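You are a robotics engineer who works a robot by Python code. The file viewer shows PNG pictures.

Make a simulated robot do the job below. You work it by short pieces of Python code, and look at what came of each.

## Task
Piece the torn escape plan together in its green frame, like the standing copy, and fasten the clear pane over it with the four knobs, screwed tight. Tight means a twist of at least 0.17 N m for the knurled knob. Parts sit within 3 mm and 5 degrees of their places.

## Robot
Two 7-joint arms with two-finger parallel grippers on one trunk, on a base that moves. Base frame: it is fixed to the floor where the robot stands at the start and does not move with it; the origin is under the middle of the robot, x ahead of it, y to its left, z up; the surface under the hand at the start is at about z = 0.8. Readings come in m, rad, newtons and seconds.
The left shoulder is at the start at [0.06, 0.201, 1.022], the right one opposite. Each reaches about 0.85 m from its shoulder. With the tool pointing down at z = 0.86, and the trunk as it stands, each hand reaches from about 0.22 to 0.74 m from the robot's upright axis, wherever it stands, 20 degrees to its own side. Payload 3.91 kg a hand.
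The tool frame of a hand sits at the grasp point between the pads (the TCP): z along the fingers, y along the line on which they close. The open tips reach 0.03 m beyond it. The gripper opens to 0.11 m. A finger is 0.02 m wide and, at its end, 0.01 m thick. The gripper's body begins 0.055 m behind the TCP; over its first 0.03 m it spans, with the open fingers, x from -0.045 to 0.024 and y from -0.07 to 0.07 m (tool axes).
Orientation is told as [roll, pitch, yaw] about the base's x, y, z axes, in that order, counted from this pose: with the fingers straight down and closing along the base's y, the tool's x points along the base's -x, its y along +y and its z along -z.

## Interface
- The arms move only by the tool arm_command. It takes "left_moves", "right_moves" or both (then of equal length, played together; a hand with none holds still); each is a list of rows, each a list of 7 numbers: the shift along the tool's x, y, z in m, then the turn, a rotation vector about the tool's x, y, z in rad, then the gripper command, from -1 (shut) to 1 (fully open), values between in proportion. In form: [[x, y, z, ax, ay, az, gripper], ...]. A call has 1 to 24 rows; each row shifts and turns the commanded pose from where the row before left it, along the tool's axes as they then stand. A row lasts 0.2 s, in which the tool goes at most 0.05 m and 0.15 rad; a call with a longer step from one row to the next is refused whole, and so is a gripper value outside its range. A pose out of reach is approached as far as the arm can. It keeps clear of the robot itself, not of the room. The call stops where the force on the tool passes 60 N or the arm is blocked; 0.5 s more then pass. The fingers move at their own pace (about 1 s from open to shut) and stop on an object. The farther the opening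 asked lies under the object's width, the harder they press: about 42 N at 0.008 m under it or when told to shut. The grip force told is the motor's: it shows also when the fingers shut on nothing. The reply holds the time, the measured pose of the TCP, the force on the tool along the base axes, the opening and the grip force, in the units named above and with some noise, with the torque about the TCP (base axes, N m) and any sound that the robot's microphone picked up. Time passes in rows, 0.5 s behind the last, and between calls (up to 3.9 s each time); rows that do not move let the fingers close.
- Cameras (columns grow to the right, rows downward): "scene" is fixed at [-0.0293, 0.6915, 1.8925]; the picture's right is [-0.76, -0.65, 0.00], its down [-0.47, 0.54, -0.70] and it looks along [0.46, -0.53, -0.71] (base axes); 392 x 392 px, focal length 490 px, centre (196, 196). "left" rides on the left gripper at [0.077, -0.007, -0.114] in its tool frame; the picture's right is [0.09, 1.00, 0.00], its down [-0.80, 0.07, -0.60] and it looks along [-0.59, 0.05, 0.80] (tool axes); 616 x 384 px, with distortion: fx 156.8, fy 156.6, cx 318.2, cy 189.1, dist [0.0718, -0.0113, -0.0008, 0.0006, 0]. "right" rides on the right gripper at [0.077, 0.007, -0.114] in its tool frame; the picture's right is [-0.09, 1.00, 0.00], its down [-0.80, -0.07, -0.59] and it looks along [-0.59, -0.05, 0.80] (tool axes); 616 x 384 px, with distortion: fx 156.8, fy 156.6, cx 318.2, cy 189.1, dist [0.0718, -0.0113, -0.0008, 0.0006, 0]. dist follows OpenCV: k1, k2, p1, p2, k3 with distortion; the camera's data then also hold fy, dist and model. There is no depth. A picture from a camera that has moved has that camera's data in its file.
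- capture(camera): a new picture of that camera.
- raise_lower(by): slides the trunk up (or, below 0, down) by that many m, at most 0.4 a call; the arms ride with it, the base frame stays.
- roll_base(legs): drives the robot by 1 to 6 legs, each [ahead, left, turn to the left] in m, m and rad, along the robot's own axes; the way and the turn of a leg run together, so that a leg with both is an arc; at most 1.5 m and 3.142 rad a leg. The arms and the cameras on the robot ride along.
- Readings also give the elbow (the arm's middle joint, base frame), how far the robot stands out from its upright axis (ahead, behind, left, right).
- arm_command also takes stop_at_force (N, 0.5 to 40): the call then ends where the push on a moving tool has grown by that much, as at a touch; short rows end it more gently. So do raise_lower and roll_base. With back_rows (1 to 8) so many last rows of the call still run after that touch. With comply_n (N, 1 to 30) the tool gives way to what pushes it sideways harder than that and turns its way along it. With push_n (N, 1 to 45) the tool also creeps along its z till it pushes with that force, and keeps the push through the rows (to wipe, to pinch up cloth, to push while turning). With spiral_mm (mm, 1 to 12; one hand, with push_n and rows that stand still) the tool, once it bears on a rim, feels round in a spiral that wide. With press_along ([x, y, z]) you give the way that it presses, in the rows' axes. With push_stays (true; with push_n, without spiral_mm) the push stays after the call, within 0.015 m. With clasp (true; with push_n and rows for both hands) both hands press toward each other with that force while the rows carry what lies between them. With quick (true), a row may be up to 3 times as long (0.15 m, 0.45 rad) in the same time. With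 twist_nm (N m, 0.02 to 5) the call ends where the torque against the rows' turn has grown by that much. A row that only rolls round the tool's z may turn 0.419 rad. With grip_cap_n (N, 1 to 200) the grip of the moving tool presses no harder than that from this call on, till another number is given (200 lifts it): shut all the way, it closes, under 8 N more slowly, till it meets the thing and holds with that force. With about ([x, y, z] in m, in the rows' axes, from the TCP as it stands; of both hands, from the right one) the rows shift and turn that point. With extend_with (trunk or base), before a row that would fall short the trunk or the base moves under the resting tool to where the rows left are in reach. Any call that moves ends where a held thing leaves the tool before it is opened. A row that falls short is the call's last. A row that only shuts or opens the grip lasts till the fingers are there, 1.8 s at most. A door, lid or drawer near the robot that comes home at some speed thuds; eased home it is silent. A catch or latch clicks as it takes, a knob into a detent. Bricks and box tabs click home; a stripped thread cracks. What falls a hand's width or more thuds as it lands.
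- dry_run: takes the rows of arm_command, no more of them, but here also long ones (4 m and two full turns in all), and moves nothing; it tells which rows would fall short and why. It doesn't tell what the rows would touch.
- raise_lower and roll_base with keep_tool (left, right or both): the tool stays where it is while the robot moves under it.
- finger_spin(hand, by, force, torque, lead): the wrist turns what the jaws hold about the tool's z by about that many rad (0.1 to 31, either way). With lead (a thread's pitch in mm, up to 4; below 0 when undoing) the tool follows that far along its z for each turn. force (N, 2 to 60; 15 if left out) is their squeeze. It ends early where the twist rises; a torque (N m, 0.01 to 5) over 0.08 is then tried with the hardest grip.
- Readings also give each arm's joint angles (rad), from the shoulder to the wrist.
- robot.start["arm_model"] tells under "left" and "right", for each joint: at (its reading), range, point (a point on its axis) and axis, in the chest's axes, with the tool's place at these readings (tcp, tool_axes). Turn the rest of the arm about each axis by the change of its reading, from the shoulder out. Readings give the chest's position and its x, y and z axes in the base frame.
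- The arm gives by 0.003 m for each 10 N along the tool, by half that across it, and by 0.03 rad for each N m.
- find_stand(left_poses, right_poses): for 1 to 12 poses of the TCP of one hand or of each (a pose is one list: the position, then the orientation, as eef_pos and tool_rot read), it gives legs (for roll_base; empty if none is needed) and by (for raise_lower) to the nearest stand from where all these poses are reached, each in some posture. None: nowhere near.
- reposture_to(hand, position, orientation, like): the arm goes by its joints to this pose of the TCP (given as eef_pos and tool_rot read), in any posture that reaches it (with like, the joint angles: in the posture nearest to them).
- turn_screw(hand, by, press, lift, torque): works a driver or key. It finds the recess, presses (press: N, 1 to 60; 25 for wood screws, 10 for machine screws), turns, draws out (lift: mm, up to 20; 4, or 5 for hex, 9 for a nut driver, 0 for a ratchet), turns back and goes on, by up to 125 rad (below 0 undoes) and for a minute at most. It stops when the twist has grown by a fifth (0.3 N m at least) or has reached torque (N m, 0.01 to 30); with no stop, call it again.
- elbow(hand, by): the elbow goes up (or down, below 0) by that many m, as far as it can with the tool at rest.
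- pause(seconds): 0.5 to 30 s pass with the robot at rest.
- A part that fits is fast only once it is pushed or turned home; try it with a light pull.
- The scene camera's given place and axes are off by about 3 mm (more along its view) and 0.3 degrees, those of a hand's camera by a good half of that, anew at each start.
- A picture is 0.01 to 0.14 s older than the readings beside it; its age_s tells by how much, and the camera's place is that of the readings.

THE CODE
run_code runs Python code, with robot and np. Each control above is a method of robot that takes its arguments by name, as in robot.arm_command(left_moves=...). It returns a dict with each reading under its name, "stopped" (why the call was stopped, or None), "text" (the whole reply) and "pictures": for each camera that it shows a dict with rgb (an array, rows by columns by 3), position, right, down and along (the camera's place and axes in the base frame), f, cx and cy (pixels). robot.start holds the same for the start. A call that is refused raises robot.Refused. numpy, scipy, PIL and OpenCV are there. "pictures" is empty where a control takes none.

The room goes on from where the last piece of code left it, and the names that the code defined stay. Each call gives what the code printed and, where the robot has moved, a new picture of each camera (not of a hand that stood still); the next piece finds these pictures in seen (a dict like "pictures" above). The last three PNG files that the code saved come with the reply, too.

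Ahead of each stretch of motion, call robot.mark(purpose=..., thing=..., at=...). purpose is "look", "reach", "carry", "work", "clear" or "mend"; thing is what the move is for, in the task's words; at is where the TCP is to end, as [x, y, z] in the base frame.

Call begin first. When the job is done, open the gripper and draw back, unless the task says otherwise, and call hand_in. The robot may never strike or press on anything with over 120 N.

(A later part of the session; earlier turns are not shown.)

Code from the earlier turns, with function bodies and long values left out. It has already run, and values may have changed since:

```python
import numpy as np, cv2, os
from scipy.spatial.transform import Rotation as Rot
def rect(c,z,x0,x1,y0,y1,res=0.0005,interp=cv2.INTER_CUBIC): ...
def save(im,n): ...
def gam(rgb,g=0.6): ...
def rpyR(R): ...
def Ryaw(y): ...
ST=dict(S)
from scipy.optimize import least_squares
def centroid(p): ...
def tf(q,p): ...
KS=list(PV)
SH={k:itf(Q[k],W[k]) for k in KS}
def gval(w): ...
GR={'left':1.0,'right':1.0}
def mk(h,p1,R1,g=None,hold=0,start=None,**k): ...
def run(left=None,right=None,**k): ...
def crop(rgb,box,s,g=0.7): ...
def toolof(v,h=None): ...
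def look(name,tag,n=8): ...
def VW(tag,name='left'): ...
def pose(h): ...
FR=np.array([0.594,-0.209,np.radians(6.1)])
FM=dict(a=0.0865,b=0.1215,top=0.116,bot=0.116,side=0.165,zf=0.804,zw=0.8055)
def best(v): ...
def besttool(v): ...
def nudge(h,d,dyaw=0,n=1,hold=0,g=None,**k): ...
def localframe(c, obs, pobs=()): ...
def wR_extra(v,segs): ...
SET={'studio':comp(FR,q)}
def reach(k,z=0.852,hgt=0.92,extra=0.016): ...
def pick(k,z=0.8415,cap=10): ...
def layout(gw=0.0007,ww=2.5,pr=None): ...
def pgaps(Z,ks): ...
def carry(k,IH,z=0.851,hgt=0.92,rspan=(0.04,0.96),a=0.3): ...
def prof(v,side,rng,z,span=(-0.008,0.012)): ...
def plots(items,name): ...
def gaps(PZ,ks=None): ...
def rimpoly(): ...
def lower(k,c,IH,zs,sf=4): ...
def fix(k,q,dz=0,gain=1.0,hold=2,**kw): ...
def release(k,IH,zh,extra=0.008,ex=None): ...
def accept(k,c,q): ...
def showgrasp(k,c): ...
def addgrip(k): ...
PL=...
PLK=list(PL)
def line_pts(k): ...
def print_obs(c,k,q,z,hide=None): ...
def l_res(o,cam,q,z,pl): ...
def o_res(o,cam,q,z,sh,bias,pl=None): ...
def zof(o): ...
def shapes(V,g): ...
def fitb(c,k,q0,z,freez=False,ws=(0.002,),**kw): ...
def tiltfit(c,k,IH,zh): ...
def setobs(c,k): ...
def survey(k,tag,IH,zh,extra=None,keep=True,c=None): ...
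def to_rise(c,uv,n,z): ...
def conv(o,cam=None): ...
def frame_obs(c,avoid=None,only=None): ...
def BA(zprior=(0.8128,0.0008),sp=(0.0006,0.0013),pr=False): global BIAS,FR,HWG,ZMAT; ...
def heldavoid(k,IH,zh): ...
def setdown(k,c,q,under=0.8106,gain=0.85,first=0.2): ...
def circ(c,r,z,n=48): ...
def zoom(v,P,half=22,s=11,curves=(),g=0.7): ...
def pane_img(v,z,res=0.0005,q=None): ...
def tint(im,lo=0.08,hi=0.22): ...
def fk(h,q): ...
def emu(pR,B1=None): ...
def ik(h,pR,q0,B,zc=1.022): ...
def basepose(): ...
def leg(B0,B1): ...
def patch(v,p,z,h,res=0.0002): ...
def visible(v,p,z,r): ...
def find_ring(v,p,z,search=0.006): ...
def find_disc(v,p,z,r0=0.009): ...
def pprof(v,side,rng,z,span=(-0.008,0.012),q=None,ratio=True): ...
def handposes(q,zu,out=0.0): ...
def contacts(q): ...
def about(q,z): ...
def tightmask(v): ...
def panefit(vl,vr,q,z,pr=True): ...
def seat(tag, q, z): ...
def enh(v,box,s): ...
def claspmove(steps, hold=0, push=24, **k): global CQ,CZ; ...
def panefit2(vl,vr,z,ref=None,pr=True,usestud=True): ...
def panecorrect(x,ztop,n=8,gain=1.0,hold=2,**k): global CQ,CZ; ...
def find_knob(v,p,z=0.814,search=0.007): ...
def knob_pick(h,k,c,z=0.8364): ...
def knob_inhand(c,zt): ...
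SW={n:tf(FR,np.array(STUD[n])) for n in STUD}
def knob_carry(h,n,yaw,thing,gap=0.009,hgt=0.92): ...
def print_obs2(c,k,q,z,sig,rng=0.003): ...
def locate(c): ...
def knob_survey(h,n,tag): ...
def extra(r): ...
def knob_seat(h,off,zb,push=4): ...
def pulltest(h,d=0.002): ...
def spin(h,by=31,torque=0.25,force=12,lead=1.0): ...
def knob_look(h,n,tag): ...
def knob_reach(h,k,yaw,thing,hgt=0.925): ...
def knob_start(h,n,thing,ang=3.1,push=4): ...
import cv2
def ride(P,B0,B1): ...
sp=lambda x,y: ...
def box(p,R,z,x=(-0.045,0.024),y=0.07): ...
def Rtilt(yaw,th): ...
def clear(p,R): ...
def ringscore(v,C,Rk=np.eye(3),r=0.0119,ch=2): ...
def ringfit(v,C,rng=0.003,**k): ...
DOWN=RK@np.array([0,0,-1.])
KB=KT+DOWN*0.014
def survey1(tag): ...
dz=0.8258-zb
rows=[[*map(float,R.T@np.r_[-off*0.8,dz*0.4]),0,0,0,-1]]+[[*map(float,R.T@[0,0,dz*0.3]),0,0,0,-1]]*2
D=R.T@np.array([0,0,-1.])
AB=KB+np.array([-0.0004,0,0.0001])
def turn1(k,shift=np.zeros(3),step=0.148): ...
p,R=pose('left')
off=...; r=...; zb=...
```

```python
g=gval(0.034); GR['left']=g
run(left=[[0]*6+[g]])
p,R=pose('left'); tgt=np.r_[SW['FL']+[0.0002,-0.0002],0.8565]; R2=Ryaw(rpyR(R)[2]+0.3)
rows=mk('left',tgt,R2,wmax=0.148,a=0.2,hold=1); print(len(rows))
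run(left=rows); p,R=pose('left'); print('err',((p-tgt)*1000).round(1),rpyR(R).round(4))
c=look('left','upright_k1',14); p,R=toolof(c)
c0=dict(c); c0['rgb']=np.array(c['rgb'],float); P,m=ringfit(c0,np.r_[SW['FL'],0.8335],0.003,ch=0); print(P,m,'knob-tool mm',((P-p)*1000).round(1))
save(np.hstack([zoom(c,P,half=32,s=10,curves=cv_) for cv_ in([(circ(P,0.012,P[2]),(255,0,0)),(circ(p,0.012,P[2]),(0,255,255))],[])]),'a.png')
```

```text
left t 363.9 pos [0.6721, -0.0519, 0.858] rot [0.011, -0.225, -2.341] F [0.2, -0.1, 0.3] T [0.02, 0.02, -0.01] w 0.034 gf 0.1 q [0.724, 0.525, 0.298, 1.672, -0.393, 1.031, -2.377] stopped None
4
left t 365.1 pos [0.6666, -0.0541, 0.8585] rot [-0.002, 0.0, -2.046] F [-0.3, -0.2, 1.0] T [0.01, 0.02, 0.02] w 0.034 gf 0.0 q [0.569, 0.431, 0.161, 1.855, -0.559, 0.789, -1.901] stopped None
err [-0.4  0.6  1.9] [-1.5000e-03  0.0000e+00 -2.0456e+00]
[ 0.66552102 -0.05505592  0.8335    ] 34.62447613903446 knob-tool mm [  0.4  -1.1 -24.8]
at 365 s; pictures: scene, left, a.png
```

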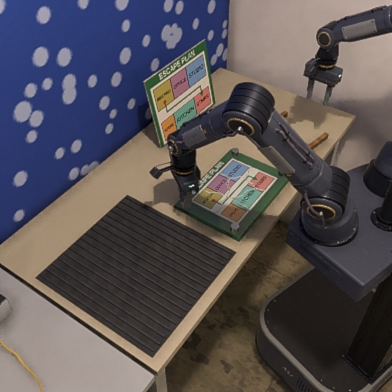

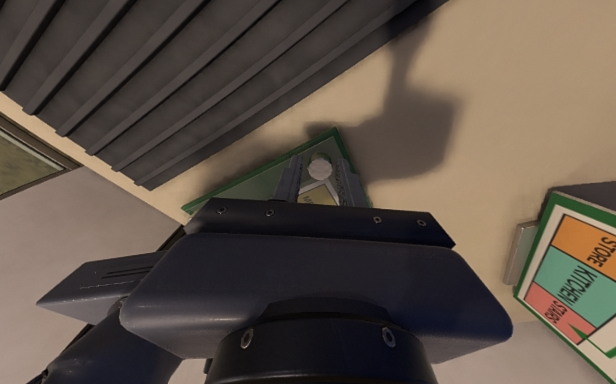

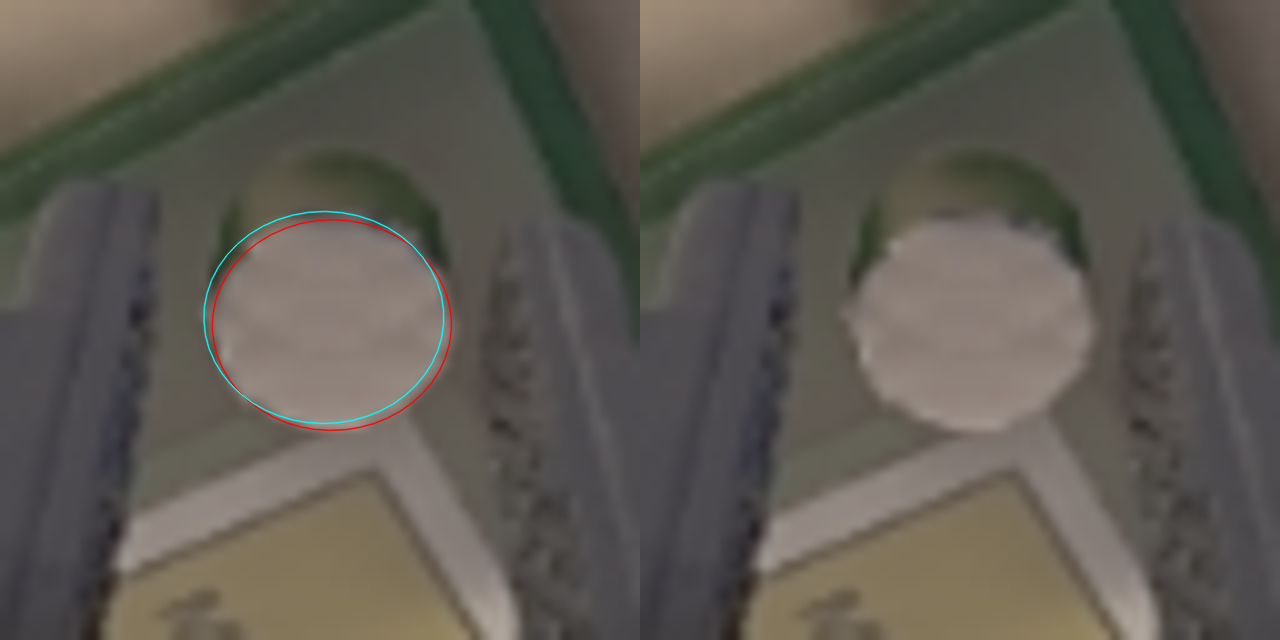

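```python
nudge('left',[0.0005,-0.0008,-0.0013])
r=spin('left')
c=knob_look('left','FL','spun_k1')
```

```text
left t 365.6 pos [0.6666, -0.0547, 0.8567] rot [-0.002, 0.001, -2.046] F [0.8, 0.8, -0.5] T [-0.04, -0.01, 0.02] w 0.034 gf 0.0 q [0.569, 0.435, 0.161, 1.854, -0.559, 0.789, -1.901] stopped None
left t 419.9 pos [0.6667, -0.0559, 0.8558] rot [-0.01, 0.013, -0.588] F [-0.2, 0.4, 0.6] T [0.03, 0.02, -0.02] w 0.0388 gf 0.1 q [0.316, 0.443, -0.155, 1.838, -0.367, 0.757, -0.595] stopped the twist at the wrist rose to the torque asked for
['fingers rolled: 17.296', 'strokes: 8', 'stopped: the twist at the wrist rose to the torque asked for']
view err [ 0.4 -0.1  0.8  0.4  3.1 -2.2] [('studio', 11, 1.4), ('stairs', 7, 0.5), ('centre', 37, 0.4), ('meeting', 32, 0.8), ('store', 17, 1.4), ('office', 5, 0.3)]
at 420 s; pictures: scene, left, a.png
```

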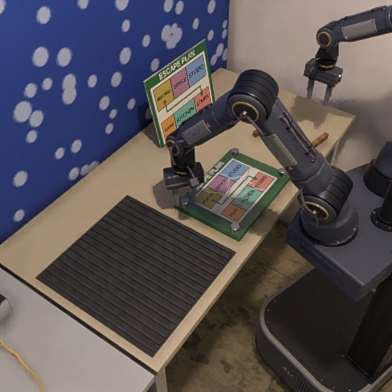

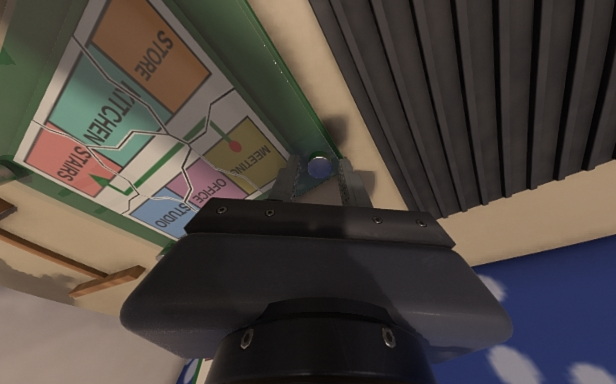

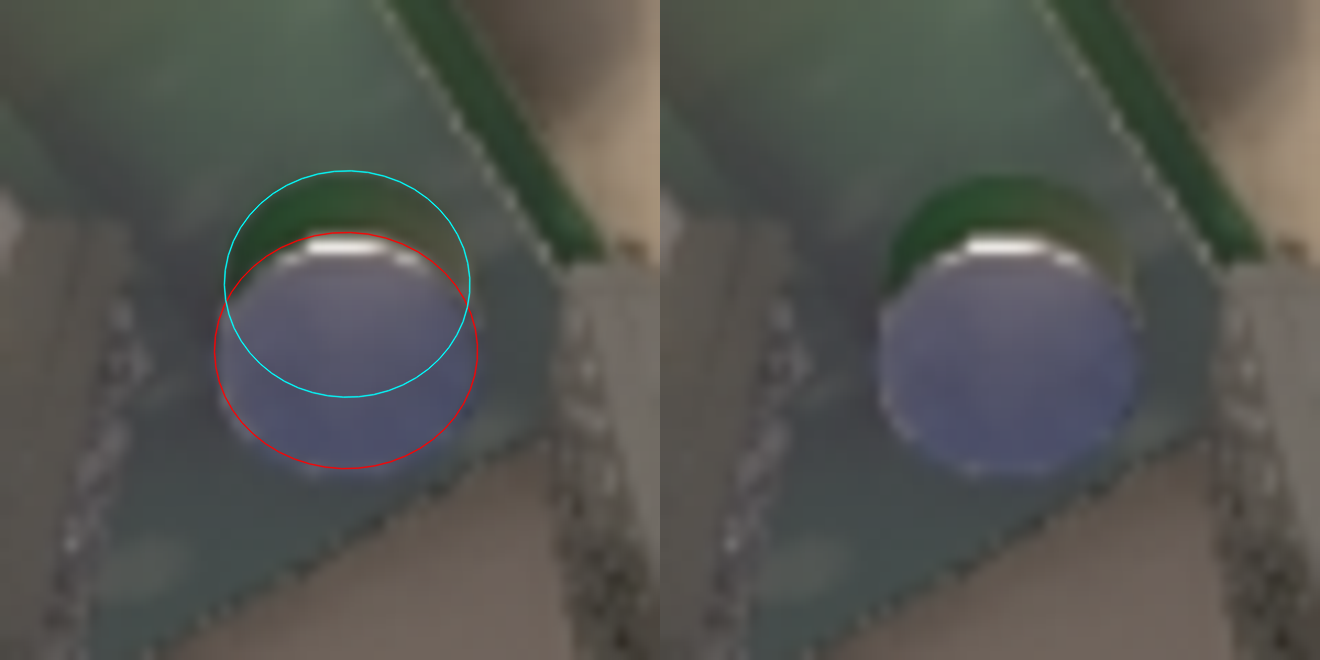

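```python
p,R=pose('left'); tgt=np.array([0.63,0.03,0.99])
rows=mk('left',tgt,Ryaw(np.radians(5)),g=gval(0.06),via=[[p[0],p[1],0.93],[p[0],p[1],0.95]],rspan=(0.15,1),a=0.3,vmax=0.045,wmax=0.148)
print(len(rows),robot.dry_run(left_moves=rows)['text'])
robot.mark(purpose='clear',thing='fourth knurled knob',at=[*map(float,tgt)])
r=run(left=rows)
c=look('left','final_l',16); s=look('scene','final_s',16)
try: locate(c)
except Exception as e: print(e)
v=best(c)
ims=[zoom(v,np.r_[SW[n],0.823],half=14,s=16,curves=[(circ(SW[n],0.012,0.831),(255,0,0)),(circ(SW[n],0.012,0.817),(0,255,255))]) for n in SW]
save(np.vstack([np.hstack(ims[:2]),np.hstack(ims[2:])]),'a.png')
s0=robot.start['pictures']['scene']['rgb']
save(np.hstack([crop(np.array(s0,float),(110,20,370,260),3),crop(s['rgb'],(110,20,370,260),3)]),'b.png')
```

```text
8 every row is in reach
left t 421.9 pos [0.6302, 0.0297, 0.991] rot [-0.002, -0.005, 0.091] F [-0.7, -0.3, -0.5] T [-0.01, 0.0, -0.02] w 0.0598 gf 0.0 q [0.319, 0.127, -0.286, 1.707, -0.276, 1.121, -0.227] stopped None
view err [-0.  -0.2  0.3  0.2  2.5 -3.3] [('studio', 49, 0.7), ('stairs', 9, 0.2), ('centre', 38, 0.6), ('meeting', 52, 0.8), ('store', 33, 1.1), ('office', 30, 0.6)]
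at 422 s; pictures: scene, left, a.png, b.png
```

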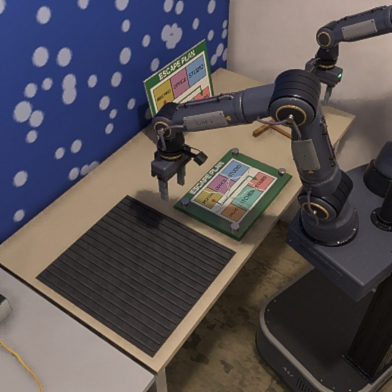

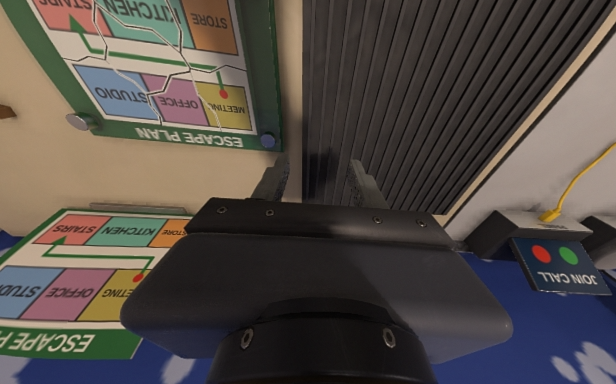

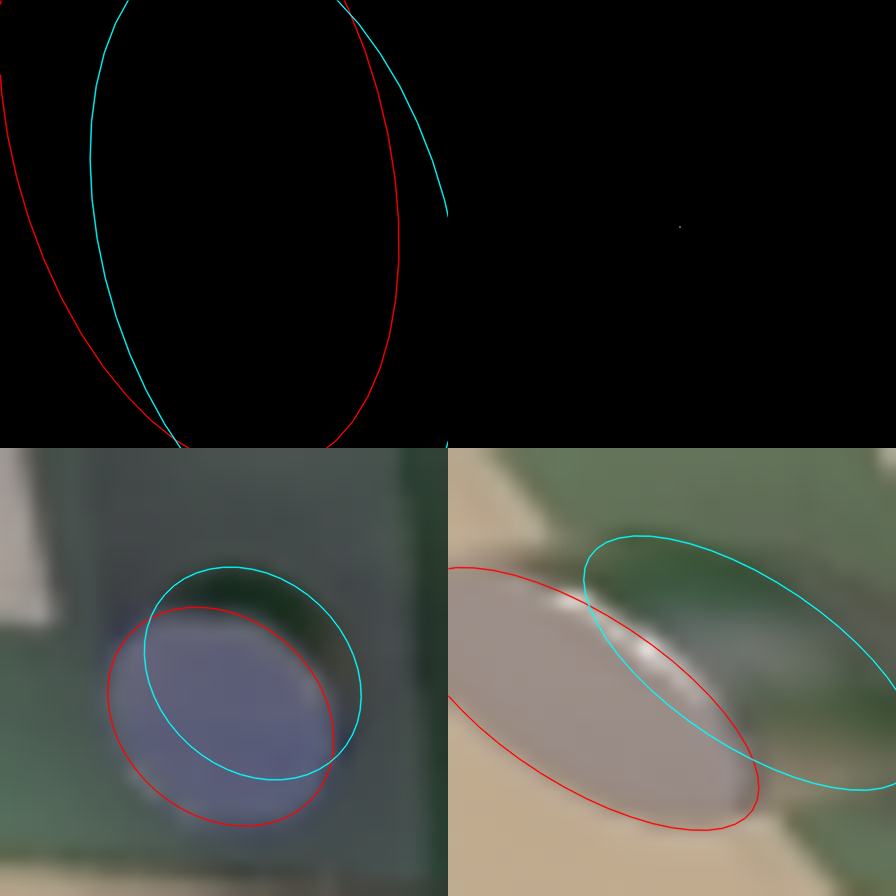

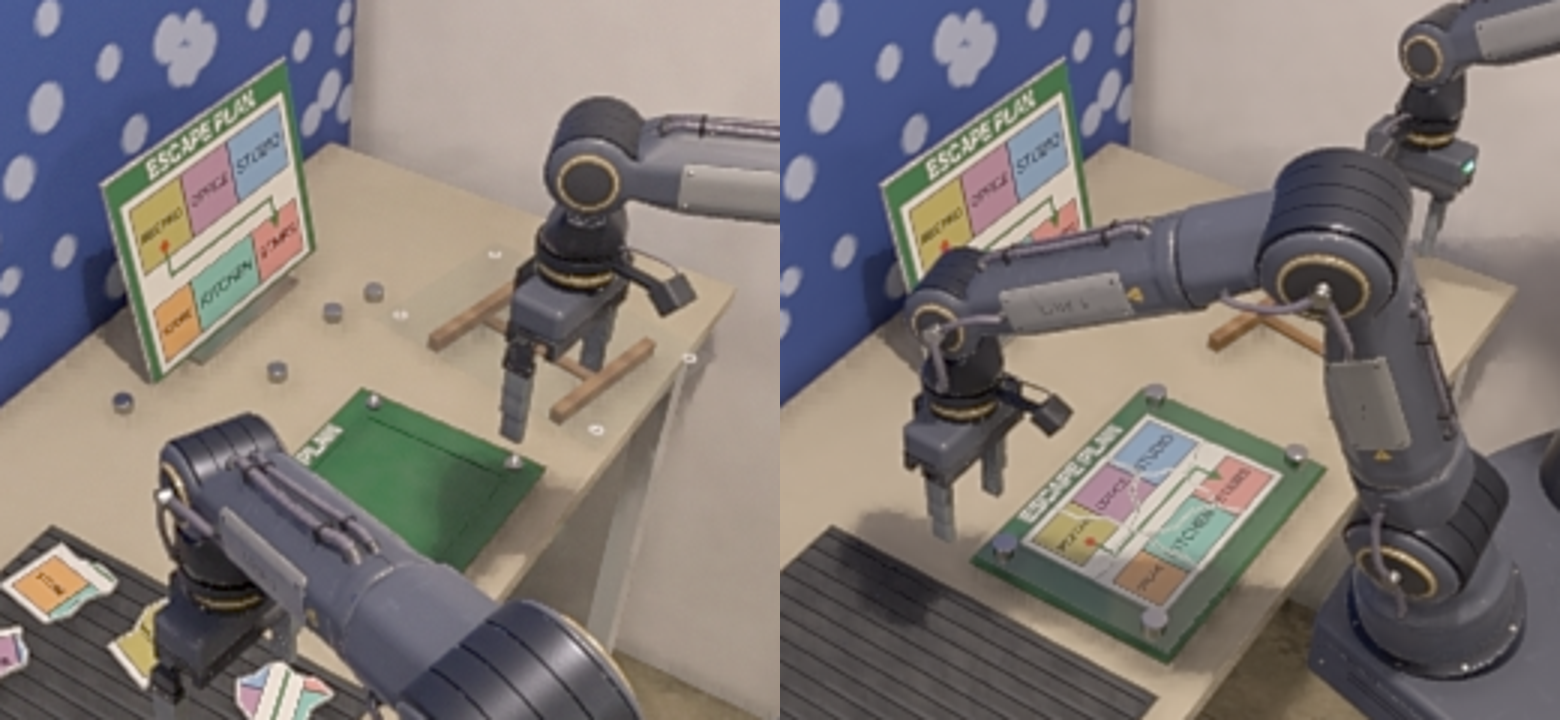

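```python
z=FM['zf']+0.005; pl=np.array([PL[k] for k in PLK])
vs=[VW(t,'left') for t in('spun_k1','final_l','half_k1')]+[VW('spun_k3','right'),VW('spun_k4','right')]
for k in KS:
    obs=[(best(w),print_obs2(best(w),k,SET[k],z,1.0 if w['name']=='right' else 0.55,0.003)) for w in vs]; obs=[(w,o) for w,o in obs if len(o['li'])]
    f=lambda q:np.concatenate([l_res(o,w,q,z,pl) for w,o in obs])
    q=least_squares(f,SET[k],x_scale=0.001,loss='cauchy').x; cen=centroid(SH[k])
    print(k,sum(len(o['li']) for w,o in obs),'off nominal mm',((tf(q,cen)-tf(FR,cen))*1000).round(1),'deg %.2f'%np.degrees(q[2]-FR[2]))
ims=[]
for w in vs[:2]:
    im=np.ascontiguousarray(gam(rect(best(w),z,0.46,0.73,-0.39,-0.02,0.0005),0.7).astype(np.uint8)); ims.append(im)
save(np.hstack(ims),'a.png')
save(np.hstack([zoom(s,np.r_[SW[n],0.823],half=10,s=16,curves=[(circ(SW[n],0.012,0.831),(255,0,0))]) for n in SW]),'b.png')
```

```text
studio 123 off nominal mm [-0.1 -1.1] deg -0.50
stairs 118 off nominal mm [-0.4 -0.9] deg -0.30
centre 165 off nominal mm [ 0.3 -0.4] deg -0.25
meeting 132 off nominal mm [1.3 0.2] deg -0.00
store 113 off nominal mm [0.7 1. ] deg -0.16
office 56 off nominal mm [1.1 0.5] deg -0.17
kitchen 49 off nominal mm [-1.4 15.1] deg -0.27
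at 422 s; pictures: a.png, b.png
```

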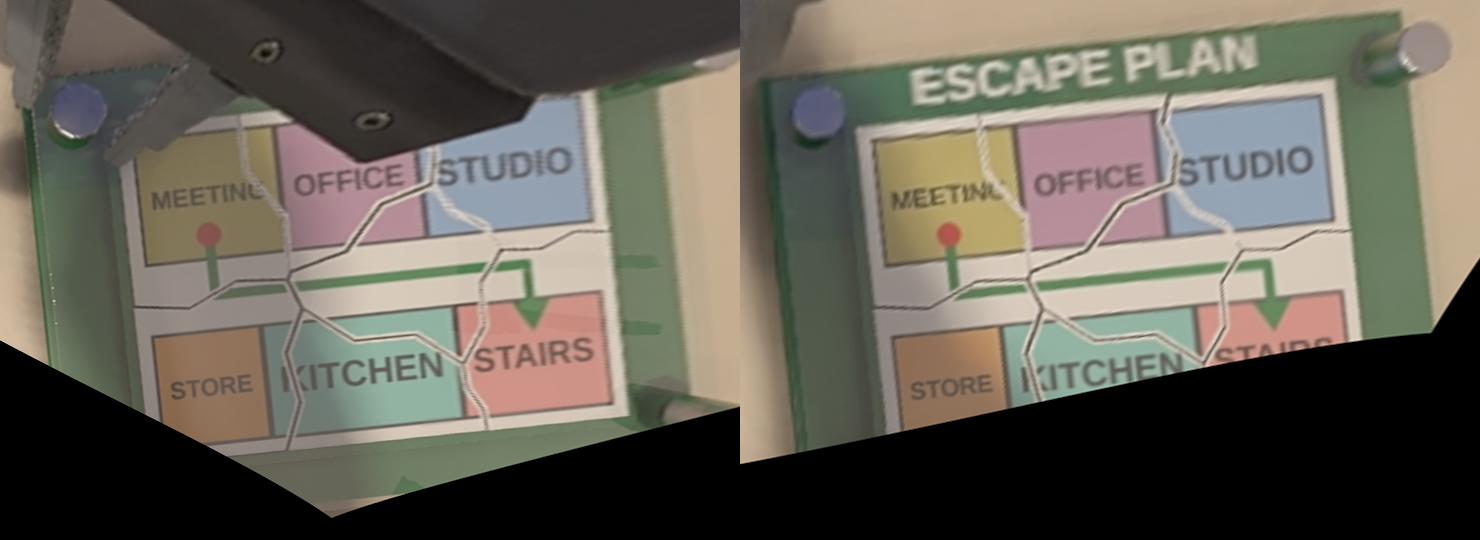

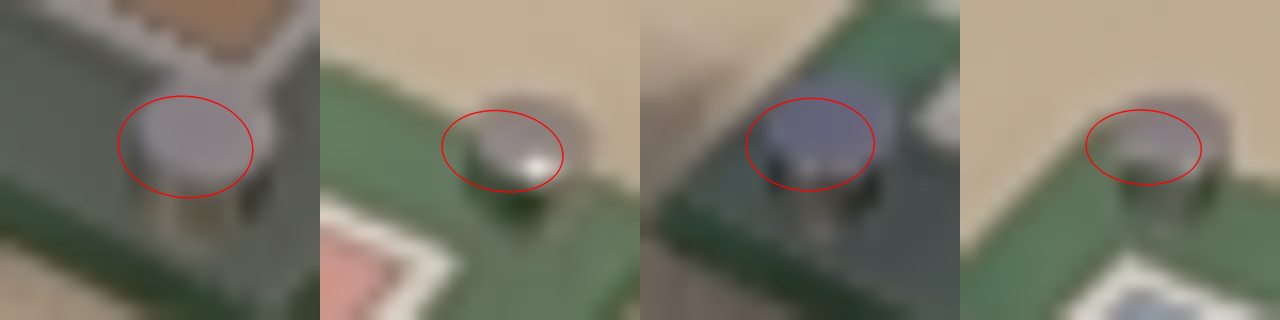

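```python
k='kitchen'; cen=centroid(SH[k])
print('print lines used',{PLK[i] for w in vs for i in print_obs2(best(w),k,SET[k],z,1.0 if w['name']=='right' else 0.55,0.003)['li']})
ims=[]
for w in (vs[0],vs[3]):
    x0,x1,y0,y1,res=0.49,0.59,-0.28,-0.15,0.0002
    im=np.ascontiguousarray(gam(rect(best(w),z,x0,x1,y0,y1,res),0.7).astype(np.uint8))
    P=tf(FR,SH[k]); cv2.polylines(im,[(np.c_[(y1-P[:,1])/res,(x1-P[:,0])/res]*8).round().astype(np.int32)],True,(255,0,0),1,cv2.LINE_AA,3)
    cv2.line(im,(10,490),(25,490),(255,255,0),2); ims.append(im)
save(np.hstack(ims),'a.png')
```

```text
print lines used {'xB'}
at 422 s; pictures: a.png
```

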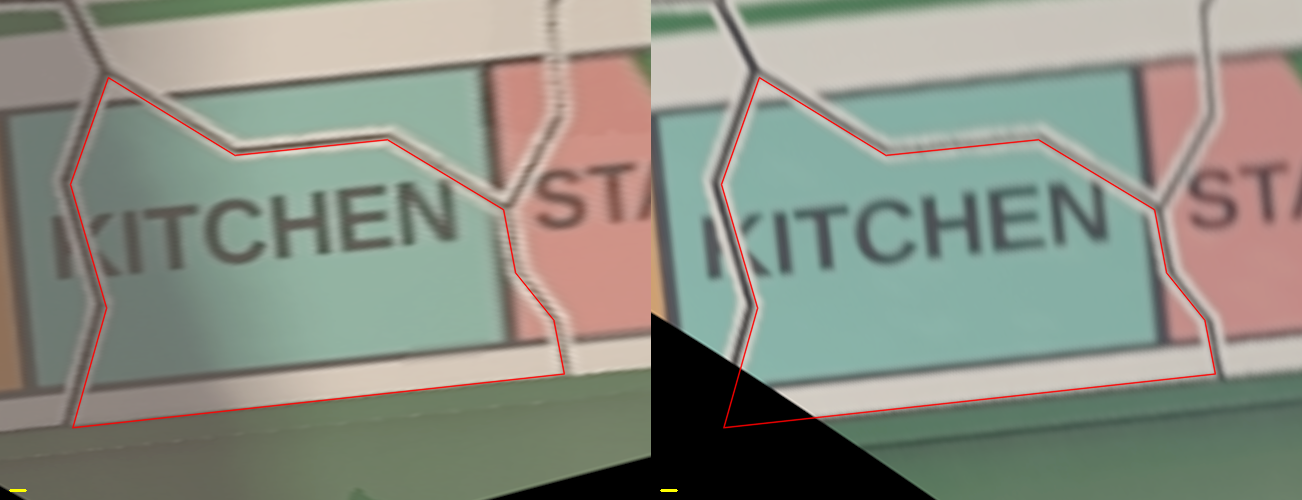

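Request:
hand_in()

```text
Handed in.
```

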